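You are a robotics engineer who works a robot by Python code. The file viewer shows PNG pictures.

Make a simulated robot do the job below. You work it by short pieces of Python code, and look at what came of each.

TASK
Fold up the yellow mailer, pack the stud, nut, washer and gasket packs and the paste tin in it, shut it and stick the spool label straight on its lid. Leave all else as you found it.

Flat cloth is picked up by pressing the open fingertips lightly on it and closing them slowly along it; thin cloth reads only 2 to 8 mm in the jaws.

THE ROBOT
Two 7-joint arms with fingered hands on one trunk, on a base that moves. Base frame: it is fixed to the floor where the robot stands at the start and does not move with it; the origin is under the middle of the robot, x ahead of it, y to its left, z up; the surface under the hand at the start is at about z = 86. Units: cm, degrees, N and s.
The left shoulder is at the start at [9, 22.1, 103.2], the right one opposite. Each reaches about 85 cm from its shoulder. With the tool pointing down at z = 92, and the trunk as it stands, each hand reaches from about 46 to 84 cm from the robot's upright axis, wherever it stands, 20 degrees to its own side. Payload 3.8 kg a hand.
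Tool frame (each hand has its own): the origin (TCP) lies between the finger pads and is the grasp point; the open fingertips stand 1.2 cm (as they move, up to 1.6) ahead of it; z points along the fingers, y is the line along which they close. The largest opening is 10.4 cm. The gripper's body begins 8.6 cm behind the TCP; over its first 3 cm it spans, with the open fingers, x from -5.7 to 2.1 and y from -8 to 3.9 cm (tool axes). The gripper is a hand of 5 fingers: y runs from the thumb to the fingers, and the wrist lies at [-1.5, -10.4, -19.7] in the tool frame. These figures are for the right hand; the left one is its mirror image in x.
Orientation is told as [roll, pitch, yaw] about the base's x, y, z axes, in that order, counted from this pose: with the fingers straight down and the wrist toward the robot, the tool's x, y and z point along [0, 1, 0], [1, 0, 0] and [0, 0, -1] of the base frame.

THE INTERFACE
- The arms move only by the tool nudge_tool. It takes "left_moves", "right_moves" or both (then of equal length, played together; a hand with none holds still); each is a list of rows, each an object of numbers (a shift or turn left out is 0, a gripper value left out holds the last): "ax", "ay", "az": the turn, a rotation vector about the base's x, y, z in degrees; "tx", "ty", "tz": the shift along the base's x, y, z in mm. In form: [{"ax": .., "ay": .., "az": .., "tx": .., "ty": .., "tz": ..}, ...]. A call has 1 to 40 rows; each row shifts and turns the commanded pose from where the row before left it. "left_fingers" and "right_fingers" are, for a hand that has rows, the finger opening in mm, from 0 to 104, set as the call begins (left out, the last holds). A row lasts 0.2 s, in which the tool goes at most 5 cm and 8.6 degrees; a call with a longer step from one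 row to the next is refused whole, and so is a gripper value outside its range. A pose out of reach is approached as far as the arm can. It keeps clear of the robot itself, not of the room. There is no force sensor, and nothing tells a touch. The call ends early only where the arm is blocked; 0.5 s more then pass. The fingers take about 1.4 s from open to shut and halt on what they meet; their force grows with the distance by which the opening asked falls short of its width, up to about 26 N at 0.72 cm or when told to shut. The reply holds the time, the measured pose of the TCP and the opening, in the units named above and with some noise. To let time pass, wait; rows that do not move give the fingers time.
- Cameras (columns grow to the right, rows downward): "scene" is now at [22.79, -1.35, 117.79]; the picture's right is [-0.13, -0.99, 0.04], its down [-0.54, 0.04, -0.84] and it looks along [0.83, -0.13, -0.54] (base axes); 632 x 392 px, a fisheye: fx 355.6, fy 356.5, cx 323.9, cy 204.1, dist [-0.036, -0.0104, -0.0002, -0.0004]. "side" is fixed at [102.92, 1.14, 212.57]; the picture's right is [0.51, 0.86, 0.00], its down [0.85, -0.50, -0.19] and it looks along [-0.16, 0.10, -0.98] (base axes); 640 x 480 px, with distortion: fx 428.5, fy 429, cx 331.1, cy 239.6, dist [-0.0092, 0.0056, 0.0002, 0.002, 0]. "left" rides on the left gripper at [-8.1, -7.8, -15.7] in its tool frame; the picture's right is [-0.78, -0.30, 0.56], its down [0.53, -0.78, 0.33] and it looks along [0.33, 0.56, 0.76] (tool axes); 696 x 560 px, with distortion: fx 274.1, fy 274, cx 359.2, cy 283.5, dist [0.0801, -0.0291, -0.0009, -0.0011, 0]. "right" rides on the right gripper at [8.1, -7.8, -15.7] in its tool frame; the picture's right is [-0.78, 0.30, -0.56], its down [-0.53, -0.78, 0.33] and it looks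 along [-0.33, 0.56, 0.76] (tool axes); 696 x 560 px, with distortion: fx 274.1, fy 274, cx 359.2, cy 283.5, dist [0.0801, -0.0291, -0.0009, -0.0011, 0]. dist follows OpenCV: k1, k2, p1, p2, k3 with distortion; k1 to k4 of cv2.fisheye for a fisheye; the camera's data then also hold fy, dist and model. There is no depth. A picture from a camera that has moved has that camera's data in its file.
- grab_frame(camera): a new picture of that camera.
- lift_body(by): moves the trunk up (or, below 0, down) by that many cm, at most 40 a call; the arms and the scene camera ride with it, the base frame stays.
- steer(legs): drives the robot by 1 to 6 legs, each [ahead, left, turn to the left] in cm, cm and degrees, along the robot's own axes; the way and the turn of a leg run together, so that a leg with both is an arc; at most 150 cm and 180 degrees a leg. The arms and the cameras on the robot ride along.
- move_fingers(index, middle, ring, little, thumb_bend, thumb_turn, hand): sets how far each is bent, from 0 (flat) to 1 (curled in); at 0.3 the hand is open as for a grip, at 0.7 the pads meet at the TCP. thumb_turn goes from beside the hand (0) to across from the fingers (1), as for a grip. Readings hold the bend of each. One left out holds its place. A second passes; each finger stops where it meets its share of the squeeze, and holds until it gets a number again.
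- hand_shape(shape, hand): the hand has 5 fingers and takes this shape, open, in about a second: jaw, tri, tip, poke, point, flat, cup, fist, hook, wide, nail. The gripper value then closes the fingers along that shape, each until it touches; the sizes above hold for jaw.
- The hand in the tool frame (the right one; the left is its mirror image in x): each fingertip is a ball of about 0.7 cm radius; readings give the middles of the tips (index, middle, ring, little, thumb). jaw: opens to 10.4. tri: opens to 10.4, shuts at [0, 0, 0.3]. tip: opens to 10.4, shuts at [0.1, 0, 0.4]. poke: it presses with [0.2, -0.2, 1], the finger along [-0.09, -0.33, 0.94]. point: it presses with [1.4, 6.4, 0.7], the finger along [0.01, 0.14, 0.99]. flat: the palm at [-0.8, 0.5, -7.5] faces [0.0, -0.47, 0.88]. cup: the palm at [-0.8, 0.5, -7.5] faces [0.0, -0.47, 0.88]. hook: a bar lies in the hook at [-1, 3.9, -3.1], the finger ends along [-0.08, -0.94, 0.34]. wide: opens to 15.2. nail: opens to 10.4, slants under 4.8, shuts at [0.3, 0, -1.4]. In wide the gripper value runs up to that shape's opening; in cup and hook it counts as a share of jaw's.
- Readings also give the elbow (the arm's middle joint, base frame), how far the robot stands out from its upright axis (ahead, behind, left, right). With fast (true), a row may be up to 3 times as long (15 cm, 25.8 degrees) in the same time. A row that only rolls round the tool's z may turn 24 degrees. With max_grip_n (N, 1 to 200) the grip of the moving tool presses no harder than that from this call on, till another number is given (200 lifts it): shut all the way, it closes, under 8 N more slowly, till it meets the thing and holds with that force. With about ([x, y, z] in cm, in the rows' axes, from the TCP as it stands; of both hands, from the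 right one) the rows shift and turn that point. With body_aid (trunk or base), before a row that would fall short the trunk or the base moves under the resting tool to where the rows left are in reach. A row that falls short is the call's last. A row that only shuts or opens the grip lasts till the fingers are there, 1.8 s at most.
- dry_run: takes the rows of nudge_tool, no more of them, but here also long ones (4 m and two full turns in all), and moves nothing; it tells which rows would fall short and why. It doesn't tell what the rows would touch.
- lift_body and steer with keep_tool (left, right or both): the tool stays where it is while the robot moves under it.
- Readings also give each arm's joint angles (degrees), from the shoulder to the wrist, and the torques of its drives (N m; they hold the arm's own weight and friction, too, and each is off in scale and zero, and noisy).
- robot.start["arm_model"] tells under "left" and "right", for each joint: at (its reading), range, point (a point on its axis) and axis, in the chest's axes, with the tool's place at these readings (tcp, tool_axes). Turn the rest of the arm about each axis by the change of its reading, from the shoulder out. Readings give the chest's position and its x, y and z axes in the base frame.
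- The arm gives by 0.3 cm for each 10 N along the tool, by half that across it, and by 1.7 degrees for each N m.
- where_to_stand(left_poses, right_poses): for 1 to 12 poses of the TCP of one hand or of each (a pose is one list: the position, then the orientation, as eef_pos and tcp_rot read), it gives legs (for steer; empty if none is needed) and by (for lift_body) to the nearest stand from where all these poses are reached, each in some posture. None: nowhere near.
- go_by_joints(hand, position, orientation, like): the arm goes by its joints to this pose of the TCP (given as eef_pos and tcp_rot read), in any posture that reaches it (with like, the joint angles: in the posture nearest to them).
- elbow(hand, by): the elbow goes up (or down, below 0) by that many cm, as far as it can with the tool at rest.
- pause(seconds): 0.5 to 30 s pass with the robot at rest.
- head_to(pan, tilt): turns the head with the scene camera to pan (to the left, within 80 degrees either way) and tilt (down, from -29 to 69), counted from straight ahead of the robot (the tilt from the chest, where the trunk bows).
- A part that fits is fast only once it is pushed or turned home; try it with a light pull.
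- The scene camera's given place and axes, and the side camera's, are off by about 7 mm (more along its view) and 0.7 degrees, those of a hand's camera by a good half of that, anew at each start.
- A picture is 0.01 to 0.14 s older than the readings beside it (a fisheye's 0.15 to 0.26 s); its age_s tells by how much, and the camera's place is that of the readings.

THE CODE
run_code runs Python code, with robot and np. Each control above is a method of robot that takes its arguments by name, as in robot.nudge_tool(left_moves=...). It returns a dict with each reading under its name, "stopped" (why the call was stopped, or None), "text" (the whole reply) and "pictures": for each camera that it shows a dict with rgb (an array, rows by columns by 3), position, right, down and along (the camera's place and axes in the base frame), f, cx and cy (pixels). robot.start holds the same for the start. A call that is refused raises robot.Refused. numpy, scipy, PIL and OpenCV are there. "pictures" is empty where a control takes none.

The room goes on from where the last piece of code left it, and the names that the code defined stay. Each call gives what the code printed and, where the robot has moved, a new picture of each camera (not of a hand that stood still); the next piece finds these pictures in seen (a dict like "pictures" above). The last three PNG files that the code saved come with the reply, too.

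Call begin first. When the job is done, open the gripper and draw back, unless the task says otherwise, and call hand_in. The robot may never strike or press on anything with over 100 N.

Request:
begin()

```text
The code runs in /workdir/runs/start0.
t: 0.0
left_eef_pos: [46.77, 51.68, 105.83]
left_tcp_rot: [0.0, -0.1, 0.0]
left_opening: 10.35
left_shape: jaw
left_bend: [0.3, 0.3, 0.3, 0.3, 0.3, 0.97]
left_fingertips: [[-0.56, 5.75, 0.34], [1.12, 5.88, 0.44], [2.76, 6.03, -0.02], [4.25, 5.66, -1.9], [-0.01, -5.95, 0.19]]
left_joint angles: [70.8, 93.2, -17.7, 92.8, 93.0, -89.6, 1.8]
left_joint torques: [6.07, 7.64, 7.14, -0.12, -0.02, 0.77, 0.0]
left_elbow: [10.53, 51.45, 106.01]
right_eef_pos: [43.53, -22.34, 107.41]
right_tcp_rot: [-0.1, 0.1, 0.2]
right_opening: 10.35
right_shape: jaw
right_bend: [0.3, 0.3, 0.3, 0.3, 0.3, 0.97]
right_fingertips: [[0.6, 5.84, 0.23], [-1.04, 5.92, 0.39], [-2.79, 5.89, -0.01], [-4.34, 5.81, -1.92], [0.04, -5.9, 0.25]]
right_joint angles: [18.3, 118.9, 38.3, 125.1, 109.2, -76.5, 50.3]
right_joint torques: [6.94, 6.64, 7.76, -6.41, -0.4, 0.58, -0.02]
right_elbow: [10.6, -46.89, 119.2]
trunk travel left (down, up): [-12.5, 33.1]
robot x, y, heading: [-0.01, -0.33, 0.2]
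stands out: [54.5, 32.4, 58.0, 54.6]
chest position: [5.33, 0.05, 104.27]
chest axes: [[0.9593, 0.0, -0.2825], [0.0, 1.0, -0.0001], [0.2825, 0.0001, 0.9593]]
head pan, tilt: [-7.7, 16.5]
at 0 s; pictures: scene, right, left, side
```

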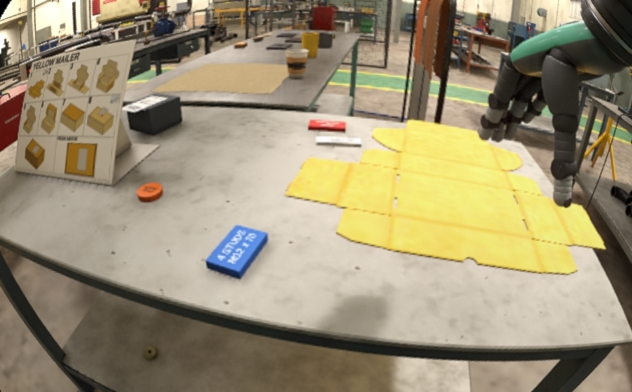

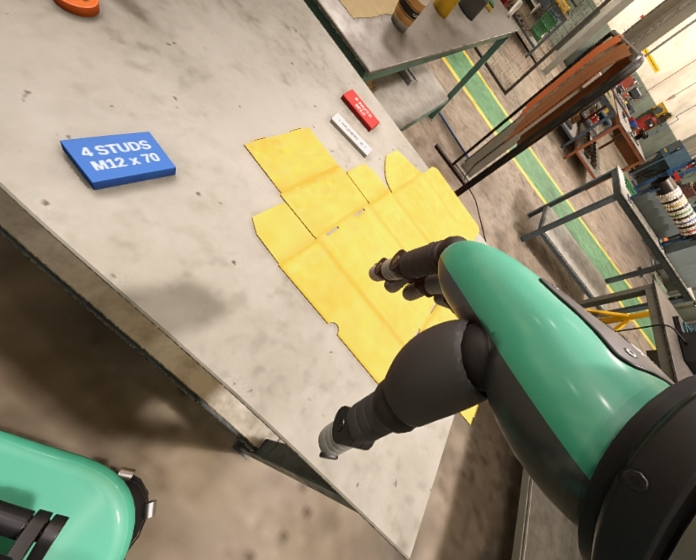

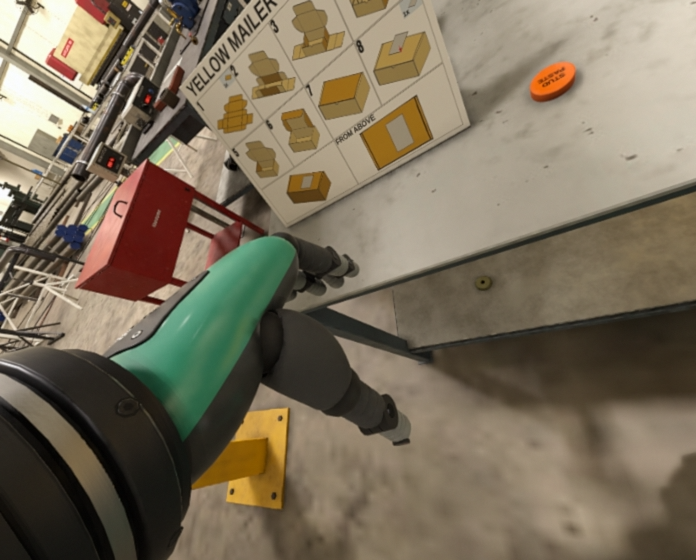

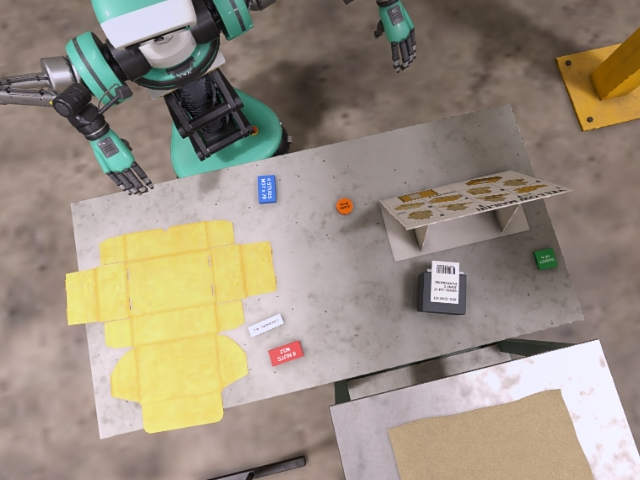

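```python
import cv2, time
from PIL import Image
print(robot.start.keys())
P=robot.start['pictures']
for k,v in P.items():
    print(k,{a:(b if a!='rgb' else b.shape) for a,b in v.items()})
def zoom(pic,box,s,name):
    im=pic['rgb'] if isinstance(pic,dict) else pic
    x0,y0,x1,y1=box
    c=im[y0:y1,x0:x1]
    c=cv2.resize(c,None,fx=s,fy=s,interpolation=cv2.INTER_CUBIC)
    Image.fromarray(c).save(name)
zoom(P['scene'],(0,30,180,200),5,'a.png')
zoom(P['left'],(170,0,490,240),3.5,'b.png')
zoom(P['side'],(50,160,370,450),3.5,'c.png')
print(robot.start['arm_model'])
```

```text
dict_keys(['stopped', 'text', 't', 'left_eef_pos', 'left_tcp_rot', 'left_opening', 'left_shape', 'left_bend', 'left_fingertips', 'left_joint angles', 'left_joint torques', 'left_elbow', 'right_eef_pos', 'right_tcp_rot', 'right_opening', 'right_shape', 'right_bend', 'right_fingertips', 'right_joint angles', 'right_joint torques', 'right_elbow', 'trunk travel left (down, up)', 'robot x, y, heading', 'stands out', 'chest position', 'chest axes', 'head pan, tilt', 'pictures', 'arm_model'])
scene {'position': array([ 22.79,  -1.35, 117.79]), 'right': array([-0.128 , -0.9911,  0.0378]), 'down': array([-0.5412,  0.0379, -0.84  ]), 'along': array([ 0.8311, -0.1279, -0.5413]), 'f': 355.6, 'cx': 323.9, 'cy': 204.1, 'fy': 356.5, 'dist': array([-0.036 , -0.0104, -0.0002, -0.0004]), 'model': 'fisheye', 'age_s': 0.176, 'rgb': (392, 632, 3)}
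right {'position': array([ 35.73, -14.49, 123.07]), 'right': array([ 0.2968, -0.7762,  0.5563]), 'down': array([-0.7766, -0.5351, -0.3324]), 'along': array([ 0.5556, -0.3334, -0.7617]), 'f': 274.1, 'cx': 359.2, 'cy': 283.5, 'fy': 274.0, 'dist': array([ 0.0801, -0.0291, -0.0009, -0.0011,  0.    ]), 'model': 'radial', 'age_s': 0.113, 'rgb': (560, 696, 3)}
left {'position': array([ 39.14,  43.56, 121.55]), 'right': array([-0.2974, -0.7758, -0.5566]), 'down': array([-0.7772,  0.5353, -0.3308]), 'along': array([ 0.5546,  0.3342, -0.7621]), 'f': 274.1, 'cx': 359.2, 'cy': 283.5, 'fy': 274.0, 'dist': array([ 0.0801, -0.0291, -0.0009, -0.0011,  0.    ]), 'model': 'radial', 'age_s': 0.122, 'rgb': (560, 696, 3)}
side {'position': array([102.92,   1.14, 212.57]), 'right': array([0.5081, 0.8613, 0.    ]), 'down': array([ 0.8458, -0.499 , -0.1888]), 'along': array([-0.1626,  0.0959, -0.982 ]), 'f': 428.5, 'cx': 331.1, 'cy': 239.6, 'fy': 429.0, 'dist': array([-0.0092,  0.0056,  0.0002,  0.002 ,  0.    ]), 'model': 'radial', 'age_s': 0.106, 'rgb': (480, 640, 3)}
{'left': {'at': [70.75, 93.16, -17.66, 92.81, 93.0, -89.57, 1.84], 'range': [[-66.0, 170.0], [-23.0, 147.0], [-147.0, 147.0], [2.0, 144.0], [-164.0, 164.0], [-115.0, 115.0], [-172.0, 172.0]], 'point': [[3.97, 15.2, 0.02], [3.97, 22.1, 0.02], [3.51, 30.85, 0.18], [4.22, 51.31, 2.92], [10.47, 53.92, 11.47], [23.89, 53.21, 29.26], [28.31, 53.21, 25.99]], 'axis': [[0.0, -1.0, -0.0001], [0.3294, -0.0001, 0.9442], [0.0521, -0.9985, -0.0182], [0.7984, 0.0526, -0.5998], [-0.6017, 0.0322, -0.7981], [-0.0192, -0.9995, -0.0259], [-0.8029, -0.0001, 0.5961]], 'slides': [False, False, False, False, False, False, False], 'tcp': [39.48, 51.71, 13.29], 'tool_axes': [[0.0001, 1.0, 0.0002], [0.9593, -0.0001, 0.2825], [0.2825, 0.0002, -0.9593]]}, 'right':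 {'at': [18.25, 118.89, 38.26, 125.11, 109.16, -76.46, 50.26], 'range': [[-66.0, 170.0], [-23.0, 147.0], [-147.0, 147.0], [2.0, 144.0], [-164.0, 164.0], [-115.0, 115.0], [-172.0, 172.0]], 'point': [[3.97, -15.21, 0.02], [3.97, -22.12, 0.02], [2.64, -29.79, 4.04], [1.25, -46.8, 15.67], [7.72, -40.56, 21.84], [20.17, -23.87, 29.84], [24.58, -23.87, 26.55]], 'axis': [[0.0, -1.0, -0.0001], [-0.9496, 0.0, -0.3134], [-0.1514, -0.8755, 0.4588], [-0.8035, 0.3794, 0.4588], [0.5581, 0.7483, 0.3587], [0.4594, -0.6386, 0.6174], [0.8024, 0.0004, -0.5967]], 'slides': [False, False, False, False, False, False, False], 'tcp': [35.74, -22.36, 13.85], 'tool_axes': [[-0.0009, 1.0, -0.0005], [0.9595, 0.001, 0.2817], [0.2817, -0.0002, -0.9595]]}}
at 0 s; pictures: a.png, b.png, c.png
```

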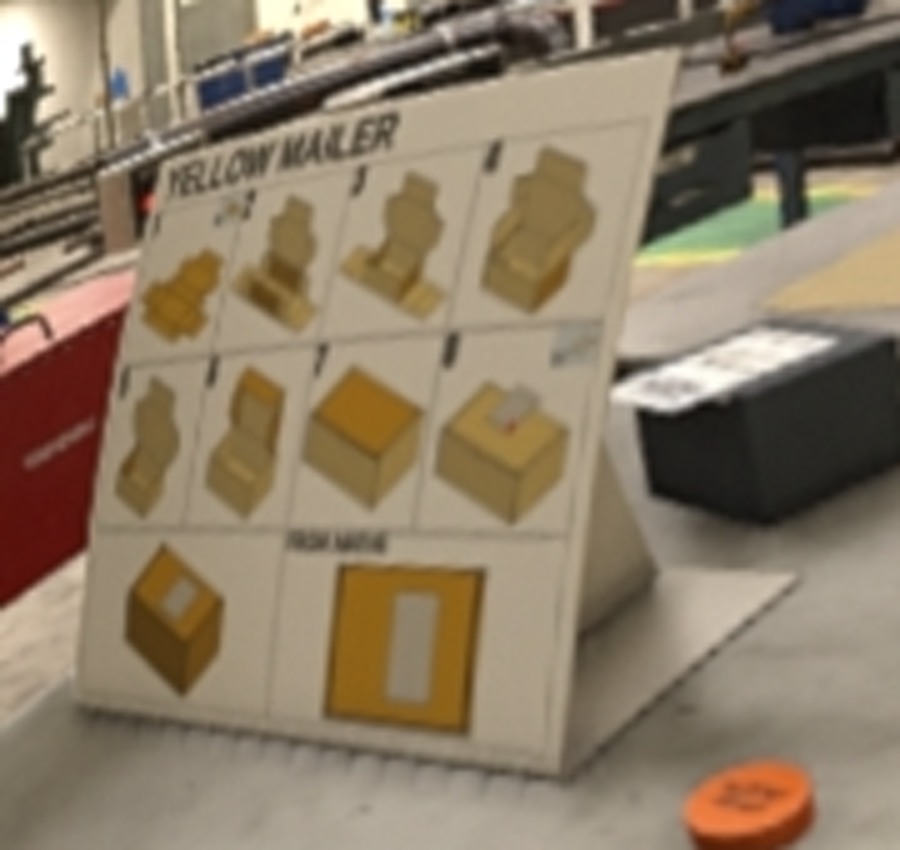

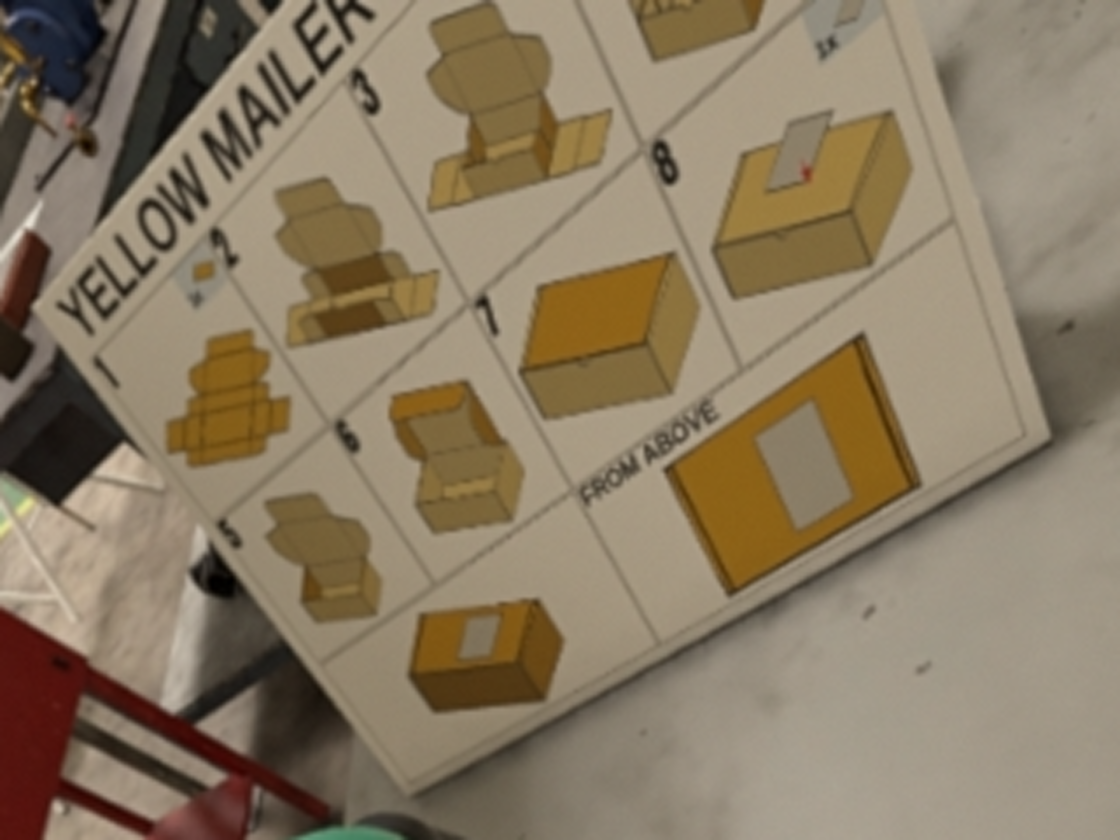

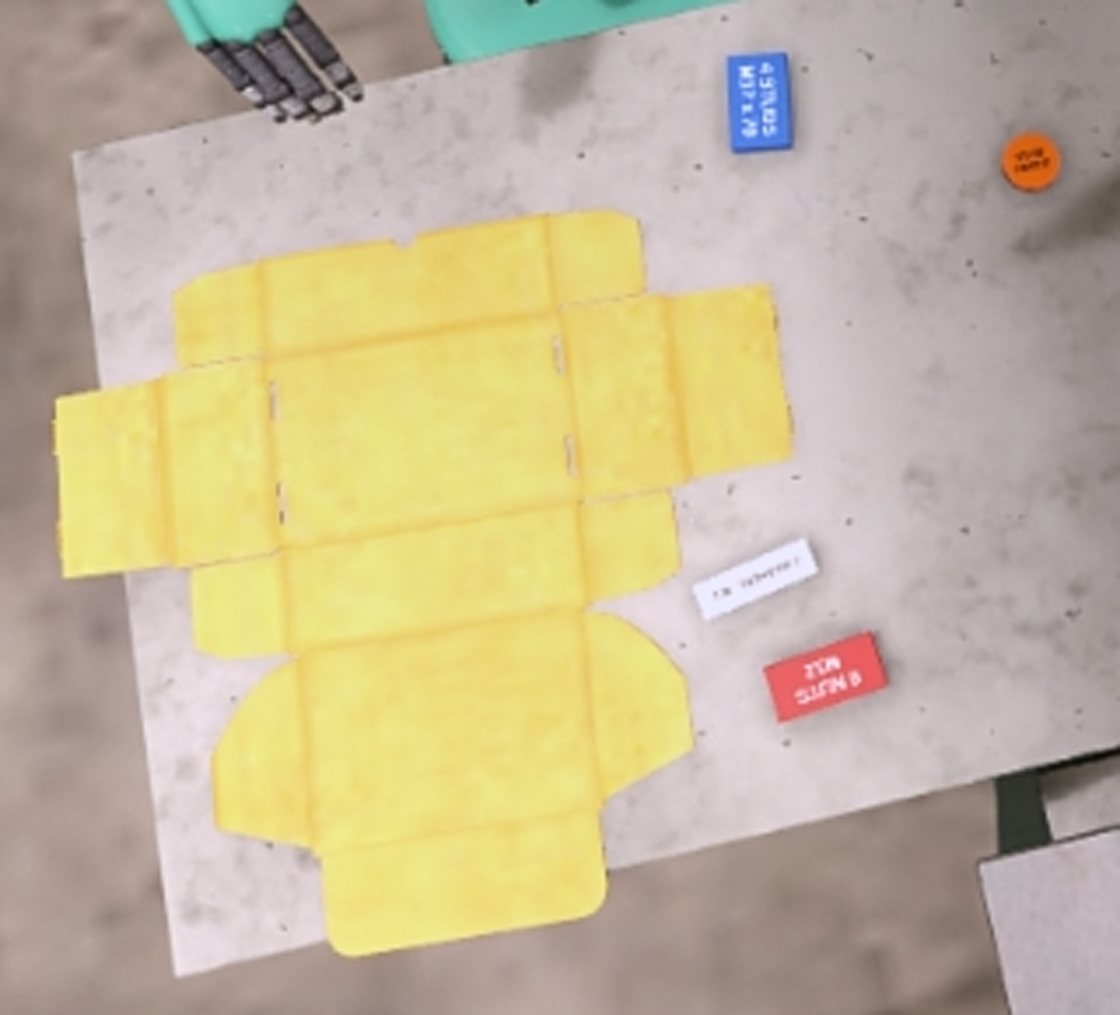

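```python
from scipy.spatial.transform import Rotation as Rot
def proj(pic,X):
    X=np.atleast_2d(np.asarray(X,float))
    Rm=np.array([pic['right'],pic['down'],pic['along']])
    c=(X-pic['position'])@Rm.T
    d=pic['dist']
    if pic['model']=='fisheye':
        r=np.hypot(c[:,0],c[:,1]); th=np.arctan2(r,c[:,2])
        thd=th*(1+d[0]*th**2+d[1]*th**4+d[2]*th**6+d[3]*th**8)
        s=thd/np.maximum(r,1e-9)
        u=pic['f']*c[:,0]*s+pic['cx']; v=pic['fy']*c[:,1]*s+pic['cy']
        bad=th>1.35
    else:
        z=np.maximum(c[:,2],1e-3)
        x=c[:,0]/z;y=c[:,1]/z;r2=x*x+y*y
        k=1+d[0]*r2+d[1]*r2**2+d[4]*r2**3
        xd=x*k+2*d[2]*x*y+d[3]*(r2+2*x*x); yd=y*k+d[2]*(r2+2*y*y)+2*d[3]*x*y
        u=pic['f']*xd+pic['cx']; v=pic['fy']*yd+pic['cy']
        bad=(c[:,2]<=0.01)|(r2>3.0)
    u=np.where(bad,-1e4,u);v=np.where(bad,-1e4,v)
    return np.stack([u,v],1)
def ray(pic,uv):
    uv=np.atleast_2d(np.asarray(uv,float))
    K=np.array([[pic['f'],0,pic['cx']],[0,pic['fy'],pic['cy']],[0,0,1]])
    if pic['model']=='fisheye':
        n=cv2.fisheye.undistortPoints(uv.reshape(-1,1,2),K,np.array(pic['dist'],float)).reshape(-1,2)
    else:
        n=cv2.undistortPointsIter(uv.reshape(-1,1,2),K,np.array(pic['dist'],float),None,None,(3,100,1e-9)).reshape(-1,2)
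    Rm=np.array([pic['right'],pic['down'],pic['along']])
    d=np.c_[n,np.ones(len(n))]@Rm
    return d/np.linalg.norm(d,axis=1)[:,None]
def onz(pic,uv,z):
    d=ray(pic,uv); t=(z-pic['position'][2])/d[:,2]
    return pic['position']+d*t[:,None]
def tri(*obs):
    A=np.zeros((3,3));b=np.zeros(3)
    for pic,uv in obs:
        d=ray(pic,uv)[0];M=np.eye(3)-np.outer(d,d);A+=M;b+=M@pic['position']
    X=np.linalg.solve(A,b)
    err=[np.linalg.norm(np.cross(X-pic['position'],ray(pic,uv)[0])) for pic,uv in obs]
    return X,np.round(err,2)
def top(pic,x0,x1,y0,y1,z,s=10,name=None,grid=10):
    # picture up = +x, left=+y
    W=int((y1-y0)*s);H=int((x1-x0)*s)
    jj,ii=np.meshgrid(np.arange(W),np.arange(H))
    X=np.stack([x1-ii/s,y1-jj/s,np.full(ii.shape,z)],-1).reshape(-1,3)
    uv=proj(pic,X).reshape(H,W,2).astype(np.float32)
    im=cv2.remap(pic['rgb'],uv[...,0],uv[...,1],cv2.INTER_CUBIC)
    im=np.ascontiguousarray(im)
    if grid:
        for x in np.arange(np.ceil(x0/grid)*grid,x1,grid):
            i=int((x1-x)*s); ov=im.copy(); cv2.line(ov,(0,i),(W,i),(0,0,255),1); im=cv2.addWeighted(ov,.4,im,.6,0); cv2.putText(im,'%g'%x,(2,i-2),0,0.45,(255,0,0),1)
        for y in np.arange(np.ceil(y0/grid)*grid,y1,grid):
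            j=int((y1-y)*s); ov=im.copy(); cv2.line(ov,(j,0),(j,H),(0,0,255),1); im=cv2.addWeighted(ov,.4,im,.6,0); cv2.putText(im,'%g'%y,(j+2,12),0,0.45,(255,0,0),1)
    if name: Image.fromarray(im).save(name)
    return im
top(P['side'],30,150,-70,100,86,7,'a.png');
top(P['scene'],30,150,-70,100,86,7,'b.png');
np.set_printoptions(precision=2,suppress=True,linewidth=150)
print(tri((P['side'],(345,206)),(P['scene'],(150,190)),(P['left'],(553,78))))
print(tri((P['side'],(267,189)),(P['scene'],(238,247)),(P['right'],(119,157))))
```

```text
(array([75.03, 21.8 , 87.28]), array([0.58, 0.72, 1.01]))
(array([58.45,  4.25, 87.28]), array([0.37, 0.91, 1.07]))
at 0 s; pictures: a.png, b.png
```

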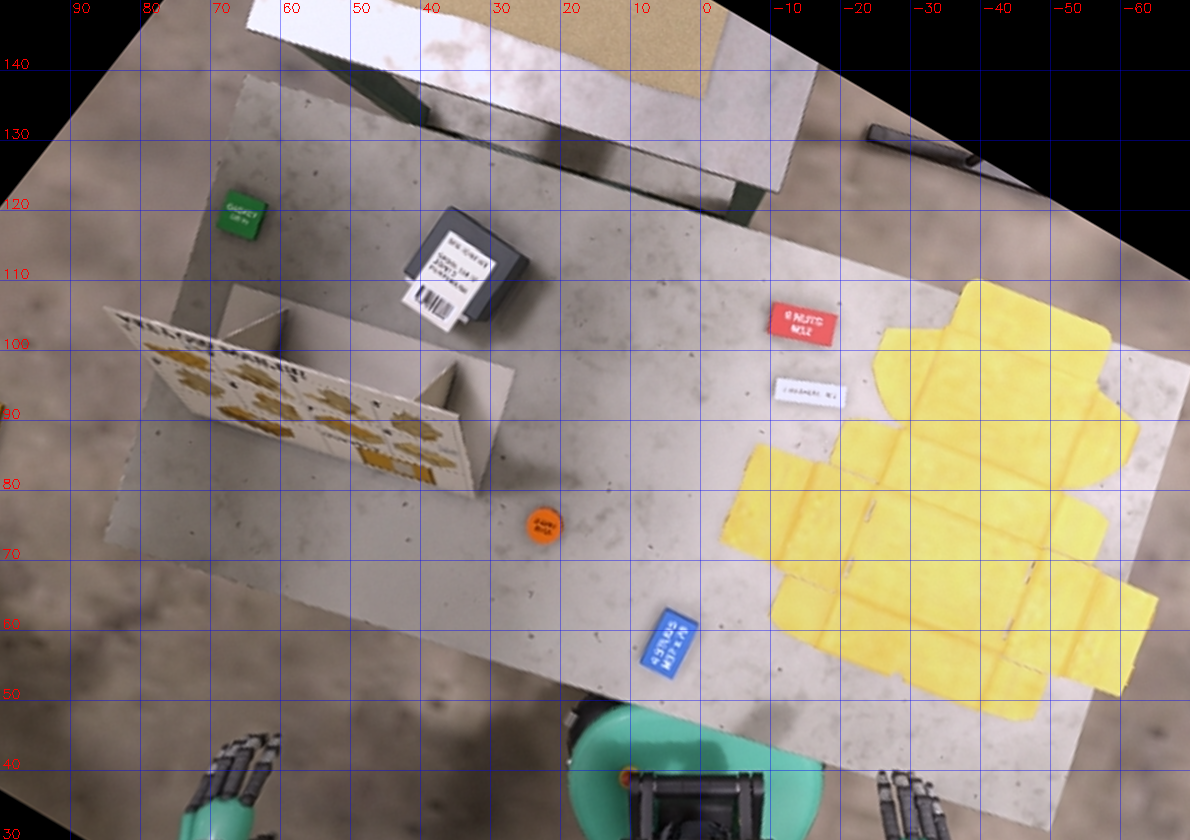

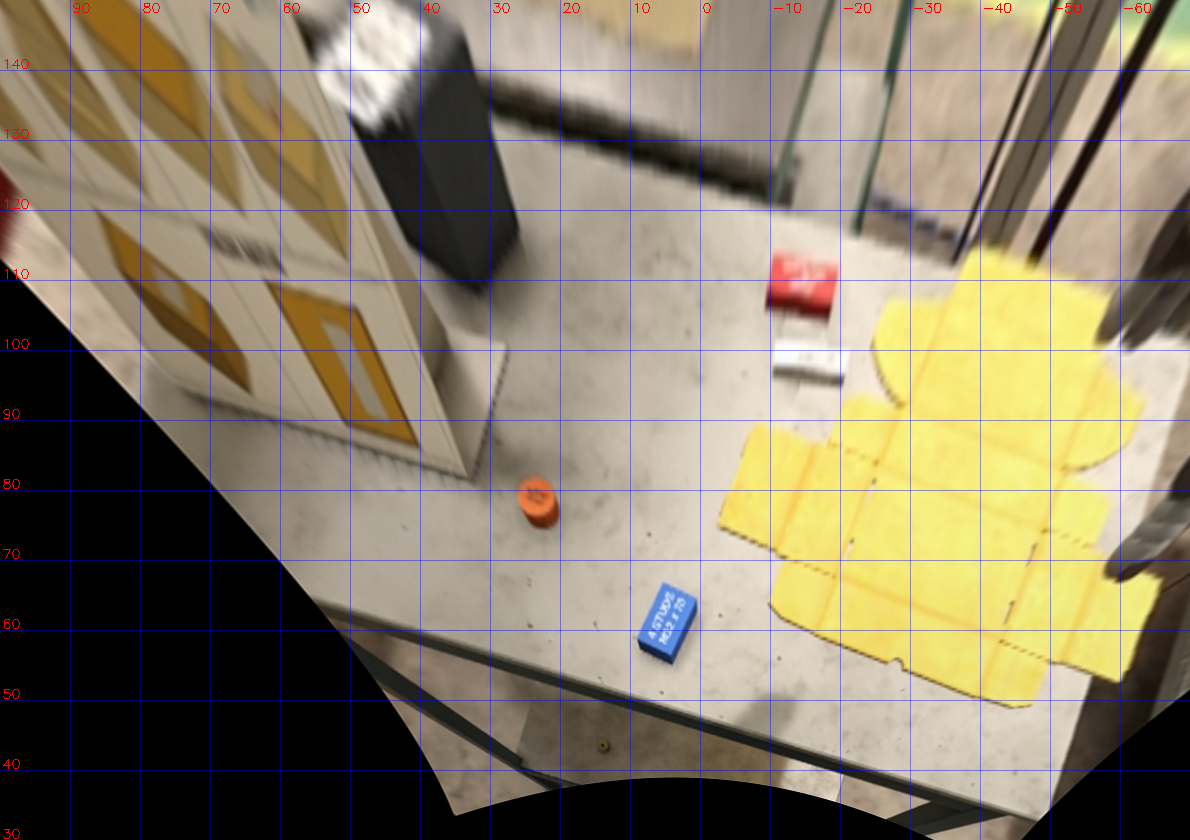

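```python
R0=np.array([[0,1,0],[1,0,0],[0,0,-1]],float).T
def RM(rpy): return Rot.from_euler('xyz',rpy,degrees=True).as_matrix()@R0
def RPY(R): return Rot.from_matrix(R@R0.T).as_euler('xyz',degrees=True)
def rot(ax,deg):
    ax=np.asarray(ax,float); return Rot.from_rotvec(ax/np.linalg.norm(ax)*np.radians(deg)).as_matrix()
S={'last':robot.start}
CMD={}
def meas(h,r=None):
    r=r or S['last']; return np.array(r[h+'_eef_pos'],float),RM(r[h+'_tcp_rot'])
def sync(h=None):
    for k in ([h] if h else ['left','right']): CMD[k]=meas(k)
sync()
def upd(r):
    S['last']=r
    if r.get('stopped'): print('STOPPED:',r['stopped'])
    return r
def interp(p0,Ra,p1,Rb,n):
    rv=Rot.from_matrix(Rb@Ra.T).as_rotvec()
    return [(p0+(p1-p0)*k/n,Rot.from_rotvec(rv*k/n).as_matrix()@Ra) for k in range(1,n+1)]
def nsteps(p0,Ra,p1,Rb,v,w):
    a=np.degrees(Rot.from_matrix(Rb@Ra.T).magnitude())
    return max(1,int(np.ceil(np.linalg.norm(p1-p0)/v-1e-6)),int(np.ceil(a/w-1e-6)))
def torows(start,seq):
    rows=[];p,R=start
    for q,Q in seq:
        rv=np.degrees(Rot.from_matrix(Q@R.T).as_rotvec());d=(q-p)*10
        rows.append(dict(ax=float(rv[0]),ay=float(rv[1]),az=float(rv[2]),tx=float(d[0]),ty=float(d[1]),tz=float(d[2])))
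        p,R=q,Q
    return rows
def dense(left,right,v,w):
    W={'left':left,'right':right};W={h:x for h,x in W.items() if x is not None}
    for h in W:
        if isinstance(W[h],tuple): W[h]=[W[h]]
    m=max(len(x) for x in W.values())
    for h in W: W[h]=list(W[h])+[W[h][-1]]*(m-len(W[h]))
    cur={h:CMD[h] for h in W};seq={h:[] for h in W}
    for i in range(m):
        tg={}
        for h in W:
            p,R=W[h][i]
            tg[h]=(cur[h][0] if p is None else np.array(p,float),cur[h][1] if R is None else R)
        n=max(nsteps(*cur[h],*tg[h],v,w) for h in W)
        for h in W:
            seq[h]+=interp(*cur[h],*tg[h],n);cur[h]=tg[h]
    return seq
def report(hs=('left','right')):
    for h in hs:
        p,R=meas(h);c,C=CMD[h]
        print(h,'pos',p,'rpy',RPY(R).round(1),'err',(p-c),'ang %.1f'%np.degrees(Rot.from_matrix(R@C.T).magnitude()),'open',S['last'][h+'_opening'],'q',S['last'][h+'_joint angles'])
def go(left=None,right=None,v=3.0,w=6.0,lf=None,rf=None,quiet=False,**kw):
    seq=dense(left,right,v,w);n=len(next(iter(seq.values())))
    for i in range(0,n,40):
        a={}
        for h in seq:
            a[h+'_moves']=torows(CMD[h],seq[h][i:i+40])
        if i==0:
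            if lf is not None:a['left_fingers']=lf
            if rf is not None:a['right_fingers']=rf
        r=upd(robot.nudge_tool(**a,**kw))
        for h in seq: CMD[h]=seq[h][i:i+40][-1]
        if r.get('stopped'):
            print(r['text'][:600]); 
            for h in seq: sync(h)
            break
    if not quiet: report(list(seq))
    return r
def dry(left=None,right=None,v=30,w=40):
    seq=dense(left,right,v,w)
    r=robot.dry_run(**{h+'_moves':torows(CMD[h],seq[h]) for h in seq})
    return r['text']
def snap(c):
    r=robot.grab_frame(camera=c); return r['pictures'][c]
print(dry(left=([62,52,118],RM([0,-25,-25]))))
r=go(left=([62,52,118],RM([0,-25,-25])))
print(r['text'])
print(list(r['pictures']))
```

```text
every row is in reach
left fingertips at the last pose, as now bent (base frame): [[66.7, 49.2, 120.3], [67.5, 50.7, 120.2], [68.2, 52.3, 120.6], [67.8, 54.1, 122.2], [57.3, 54.3, 115.4]]
left pos [ 62.15  52.01 118.11] rpy [ -0.  -24.7 -24.9] err [0.15 0.01 0.11] ang 0.3 open 10.37 q [121.5, 48.7, -22.5, 34.5, 68.9, -93.9, -41.6]
t: 1.9
left_eef_pos: [62.15, 52.01, 118.11]
left_tcp_rot: [0.0, -24.7, -24.9]
left_opening: 10.37
left_shape: jaw
left_bend: [0.3, 0.3, 0.3, 0.3, 0.3, 0.97]
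left_fingertips: [[-0.56, 5.75, 0.34], [1.12, 5.88, 0.44], [2.76, 6.03, -0.02], [4.25, 5.66, -1.9], [-0.01, -5.95, 0.19]]
left_joint angles: [121.5, 48.7, -22.5, 34.5, 68.9, -93.9, -41.6]
left_joint torques: [12.97, -3.9, 1.59, 5.62, 0.66, 0.87, 0.04]
left_elbow: [27.72, 43.31, 111.12]
right_eef_pos: [43.62, -22.31, 107.41]
right_tcp_rot: [-0.1, 0.1, 0.2]
right_opening: 10.35
right_shape: jaw
right_bend: [0.3, 0.3, 0.3, 0.3, 0.3, 0.97]
right_fingertips: [[0.6, 5.84, 0.23], [-1.04, 5.92, 0.39], [-2.79, 5.89, -0.01], [-4.34, 5.81, -1.92], [0.04, -5.9, 0.25]]
right_joint angles: [18.2, 118.9, 38.2, 125.1, 109.1, -76.4, 50.3]
right_joint torques: [6.73, 6.36, 7.83, -6.6, -0.34, 0.56, -0.04]
right_elbow: [10.88, -46.61, 118.94]
left joints allow a turn about the tool's z of: [0.0, -120.0]
trunk travel left (down, up): [-12.5, 33.1]
robot x, y, heading: [-0.01, -0.34, 0.2]
stands out: [69.2, 32.4, 66.7, 54.6]
chest position: [5.33, 0.01, 104.27]
chest axes: [[0.9593, 0.0001, -0.2825], [0.0, 1.0, 0.0002], [0.2825, -0.0002, 0.9593]]
head pan, tilt: [-7.7, 16.5]
[]
at 2 s; pictures: scene, left, side
```

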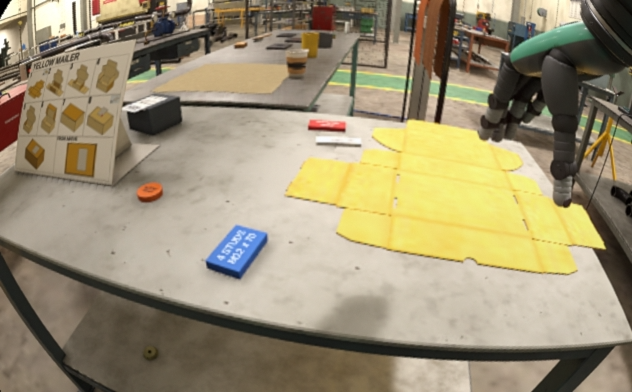

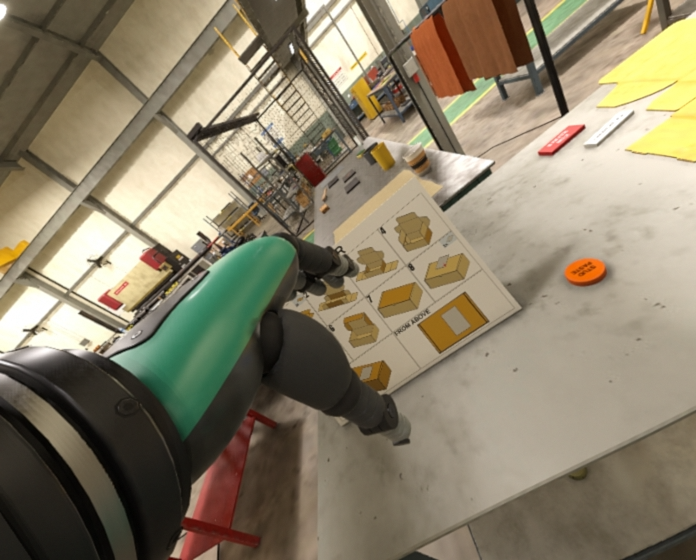

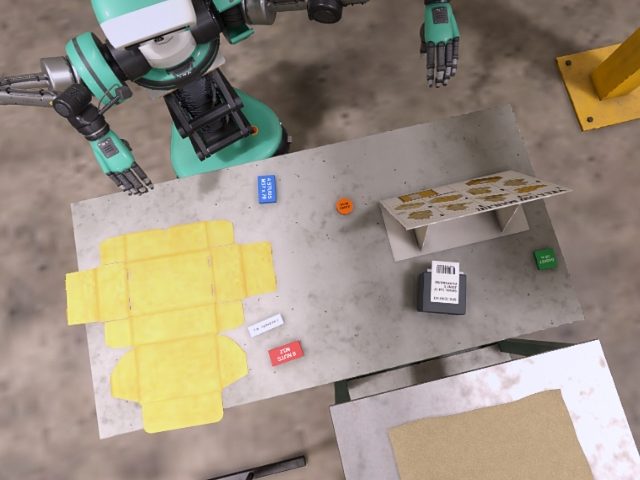

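```python
t=([64,47,98],RM([0,0,0]))
print(dry(left=t))
r=go(left=t)
L=snap('left')
def rect(pic,o,ex,ey,W,H,s,name):
    jj,ii=np.meshgrid(np.arange(int(W*s)),np.arange(int(H*s)))
    X=np.array(o)+jj[...,None]/s*np.array(ex)+ii[...,None]/s*np.array(ey)
    uv=proj(pic,X.reshape(-1,3)).reshape(ii.shape+(2,)).astype(np.float32)
    im=cv2.remap(pic['rgb'],uv[...,0],uv[...,1],cv2.INTER_CUBIC)
    if name: Image.fromarray(im).save(name)
    return im
ex=np.array([-0.3,-0.954,0]);ey=np.array([-0.954*.25,0.3*.25,-0.968])
rect(L,np.array([80,32,86])-ex*46-ey*36,ex,ey,50,39,24,'a.png');
```

```text
every row is in reach
left fingertips at the last pose, as now bent (base frame): [[69.9, 46.5, 97.8], [70.0, 48.2, 97.7], [70.1, 49.9, 98.1], [69.8, 51.4, 100.0], [58.2, 47.1, 97.9]]
left pos [64.11 47.06 98.04] rpy [ 0.1 -0.1  0.1] err [0.11 0.06 0.04] ang 0.2 open 10.37 q [85.5, 55.6, -27.8, 71.3, 59.9, -89.1, -1.0]
at 4 s; pictures: scene, left, side, a.png
```

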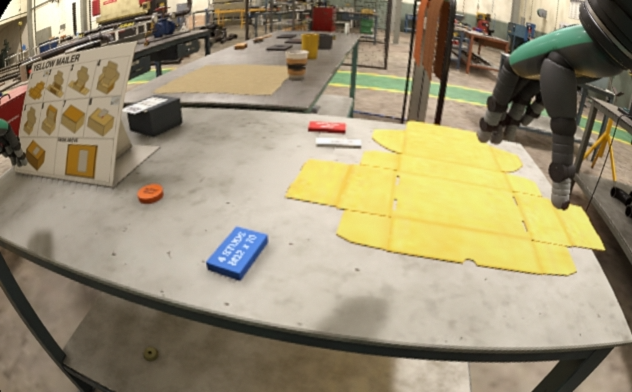

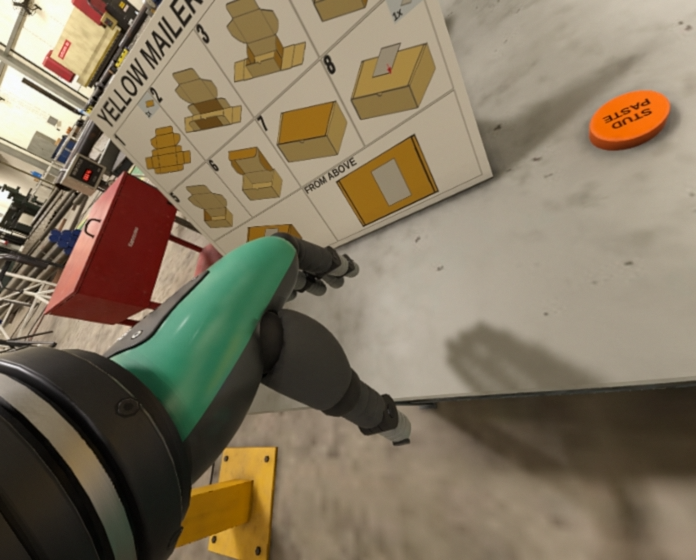

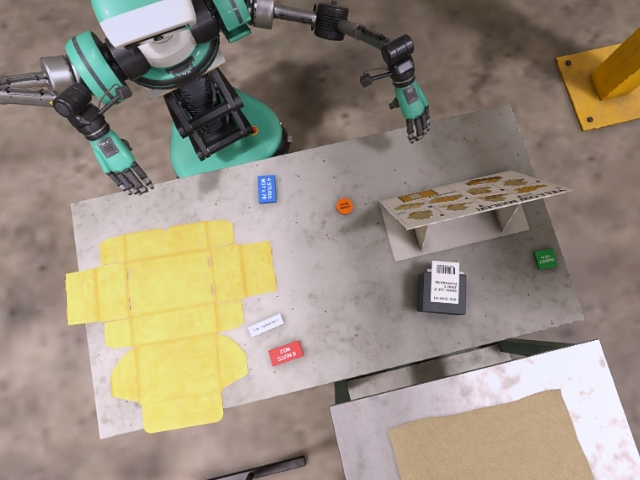

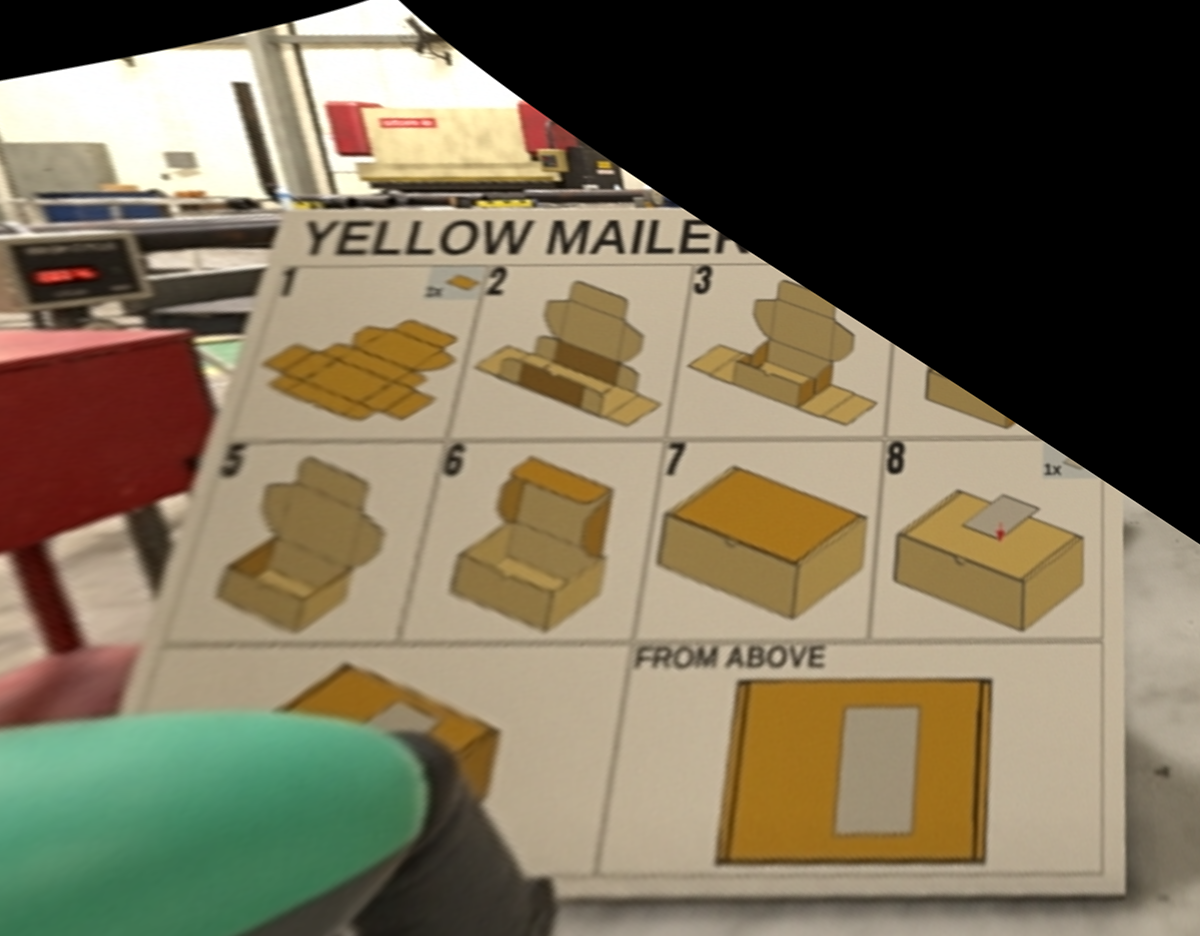

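```python
L1=L
t=([68,50,103],RM([0,-8,-22]))
print(dry(left=t))
r=go(left=t)
L=snap('left')
ex=np.array([-0.3,-0.954,0]);ey=np.array([-0.954*.25,0.3*.25,-0.968])
rect(L,np.array([80,32,86])-ex*46-ey*36,ex,ey,50,39,24,'a.png');
```

```text
every row is in reach
left fingertips at the last pose, as now bent (base frame): [[73.3, 47.4, 103.6], [74.0, 48.9, 103.5], [74.7, 50.5, 103.9], [74.7, 52.1, 105.7], [62.7, 52.3, 102.1]]
left pos [ 68.06  50.07 102.92] rpy [  0.2  -7.9 -22.2] err [ 0.06  0.07 -0.08] ang 0.3 open 10.37 q [108.5, 43.7, -28.2, 32.5, 63.7, -87.5, -41.3]
at 5 s; pictures: scene, left, side, a.png
```

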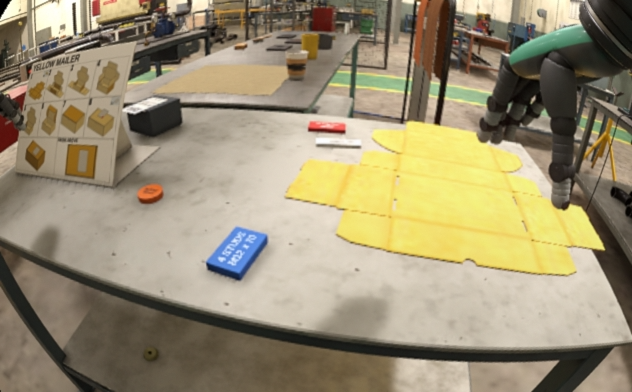

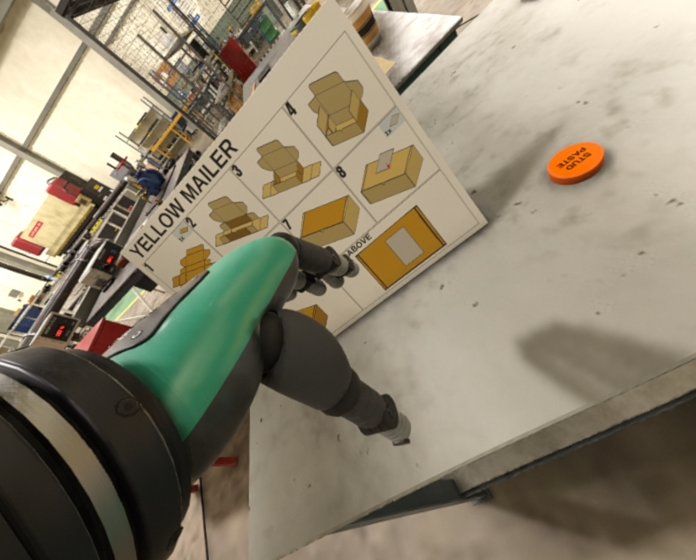

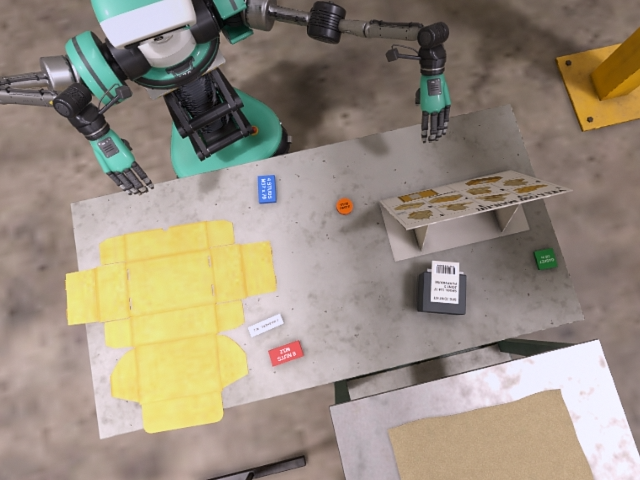

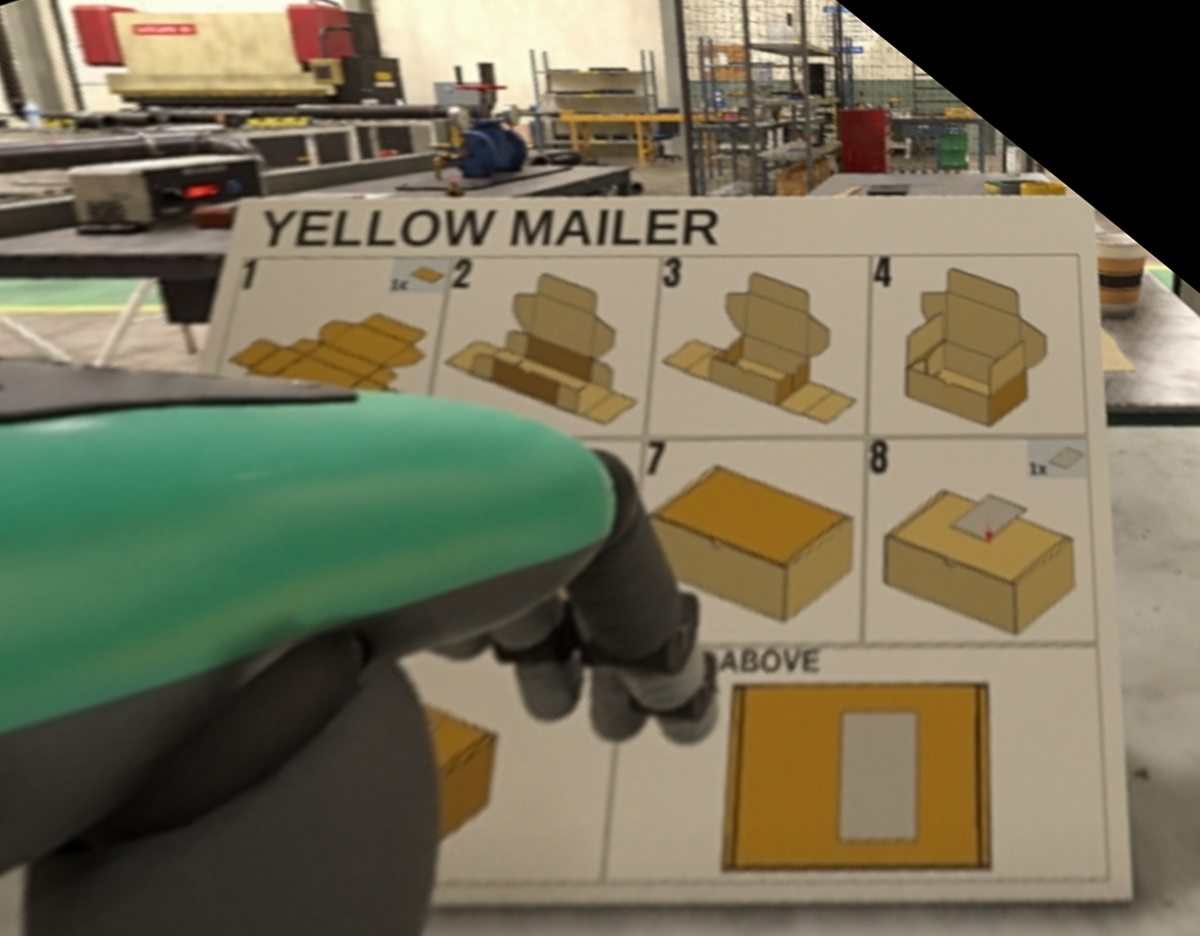

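```python
r=go(left=[([55,42,108],RM([0,0,-10])),([48,26,108],RM([0,0,-10]))])
r=upd(robot.head_to(pan=-60,tilt=25))
Image.fromarray(snap('scene')['rgb']).save('a.png')
r=upd(robot.head_to(pan=0,tilt=25))
r=upd(robot.steer(legs=[[0,0,-20],[4,-8,0]]))
sync();print(r['text'])
```

```text
left pos [ 48.    26.2  107.95] rpy [  0.1   0.  -10. ] err [ 0.    0.2  -0.05] ang 0.1 open 10.37 q [101.0, 63.4, -36.7, 114.5, 83.8, -105.9, 34.1]
t: 14.5
left_eef_pos: [54.99, -0.72, 107.97]
left_tcp_rot: [0.2, 0.0, -30.2]
left_opening: 10.37
left_shape: jaw
left_bend: [0.3, 0.3, 0.3, 0.3, 0.3, 0.97]
left_fingertips: [[-0.56, 5.75, 0.34], [1.12, 5.88, 0.44], [2.76, 6.03, -0.02], [4.25, 5.66, -1.9], [-0.01, -5.95, 0.19]]
left_joint angles: [100.9, 63.4, -36.7, 114.4, 83.9, -105.9, 34.0]
left_joint torques: [9.07, 0.5, 5.8, -1.29, -0.43, 0.73, 0.0]
left_elbow: [39.59, 27.48, 104.29]
right_eef_pos: [33.98, -44.53, 107.5]
right_tcp_rot: [-0.1, 0.1, -20.0]
right_opening: 10.35
right_shape: jaw
right_bend: [0.3, 0.3, 0.3, 0.3, 0.3, 0.97]
right_fingertips: [[0.6, 5.84, 0.23], [-1.04, 5.92, 0.39], [-2.79, 5.89, -0.01], [-4.34, 5.81, -1.92], [0.04, -5.9, 0.25]]
right_joint angles: [18.4, 119.0, 38.4, 125.0, 109.3, -76.6, 50.2]
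right_joint torques: [6.94, 6.9, 7.47, -6.45, -0.42, 0.62, 0.03]
right_elbow: [-4.8, -56.2, 118.98]
trunk travel left (down, up): [-12.4, 33.2]
robot x, y, heading: [1.08, -8.66, -20.2]
stands out: [55.8, 36.7, 55.3, 54.5]
chest position: [5.87, -10.7, 104.27]
chest axes: [[0.9004, -0.3299, -0.2835], [0.3438, 0.939, -0.0008], [0.2665, -0.0968, 0.959]]
head pan, tilt: [0.0, 25.0]
at 15 s; pictures: scene, right, left, side, a.png
```

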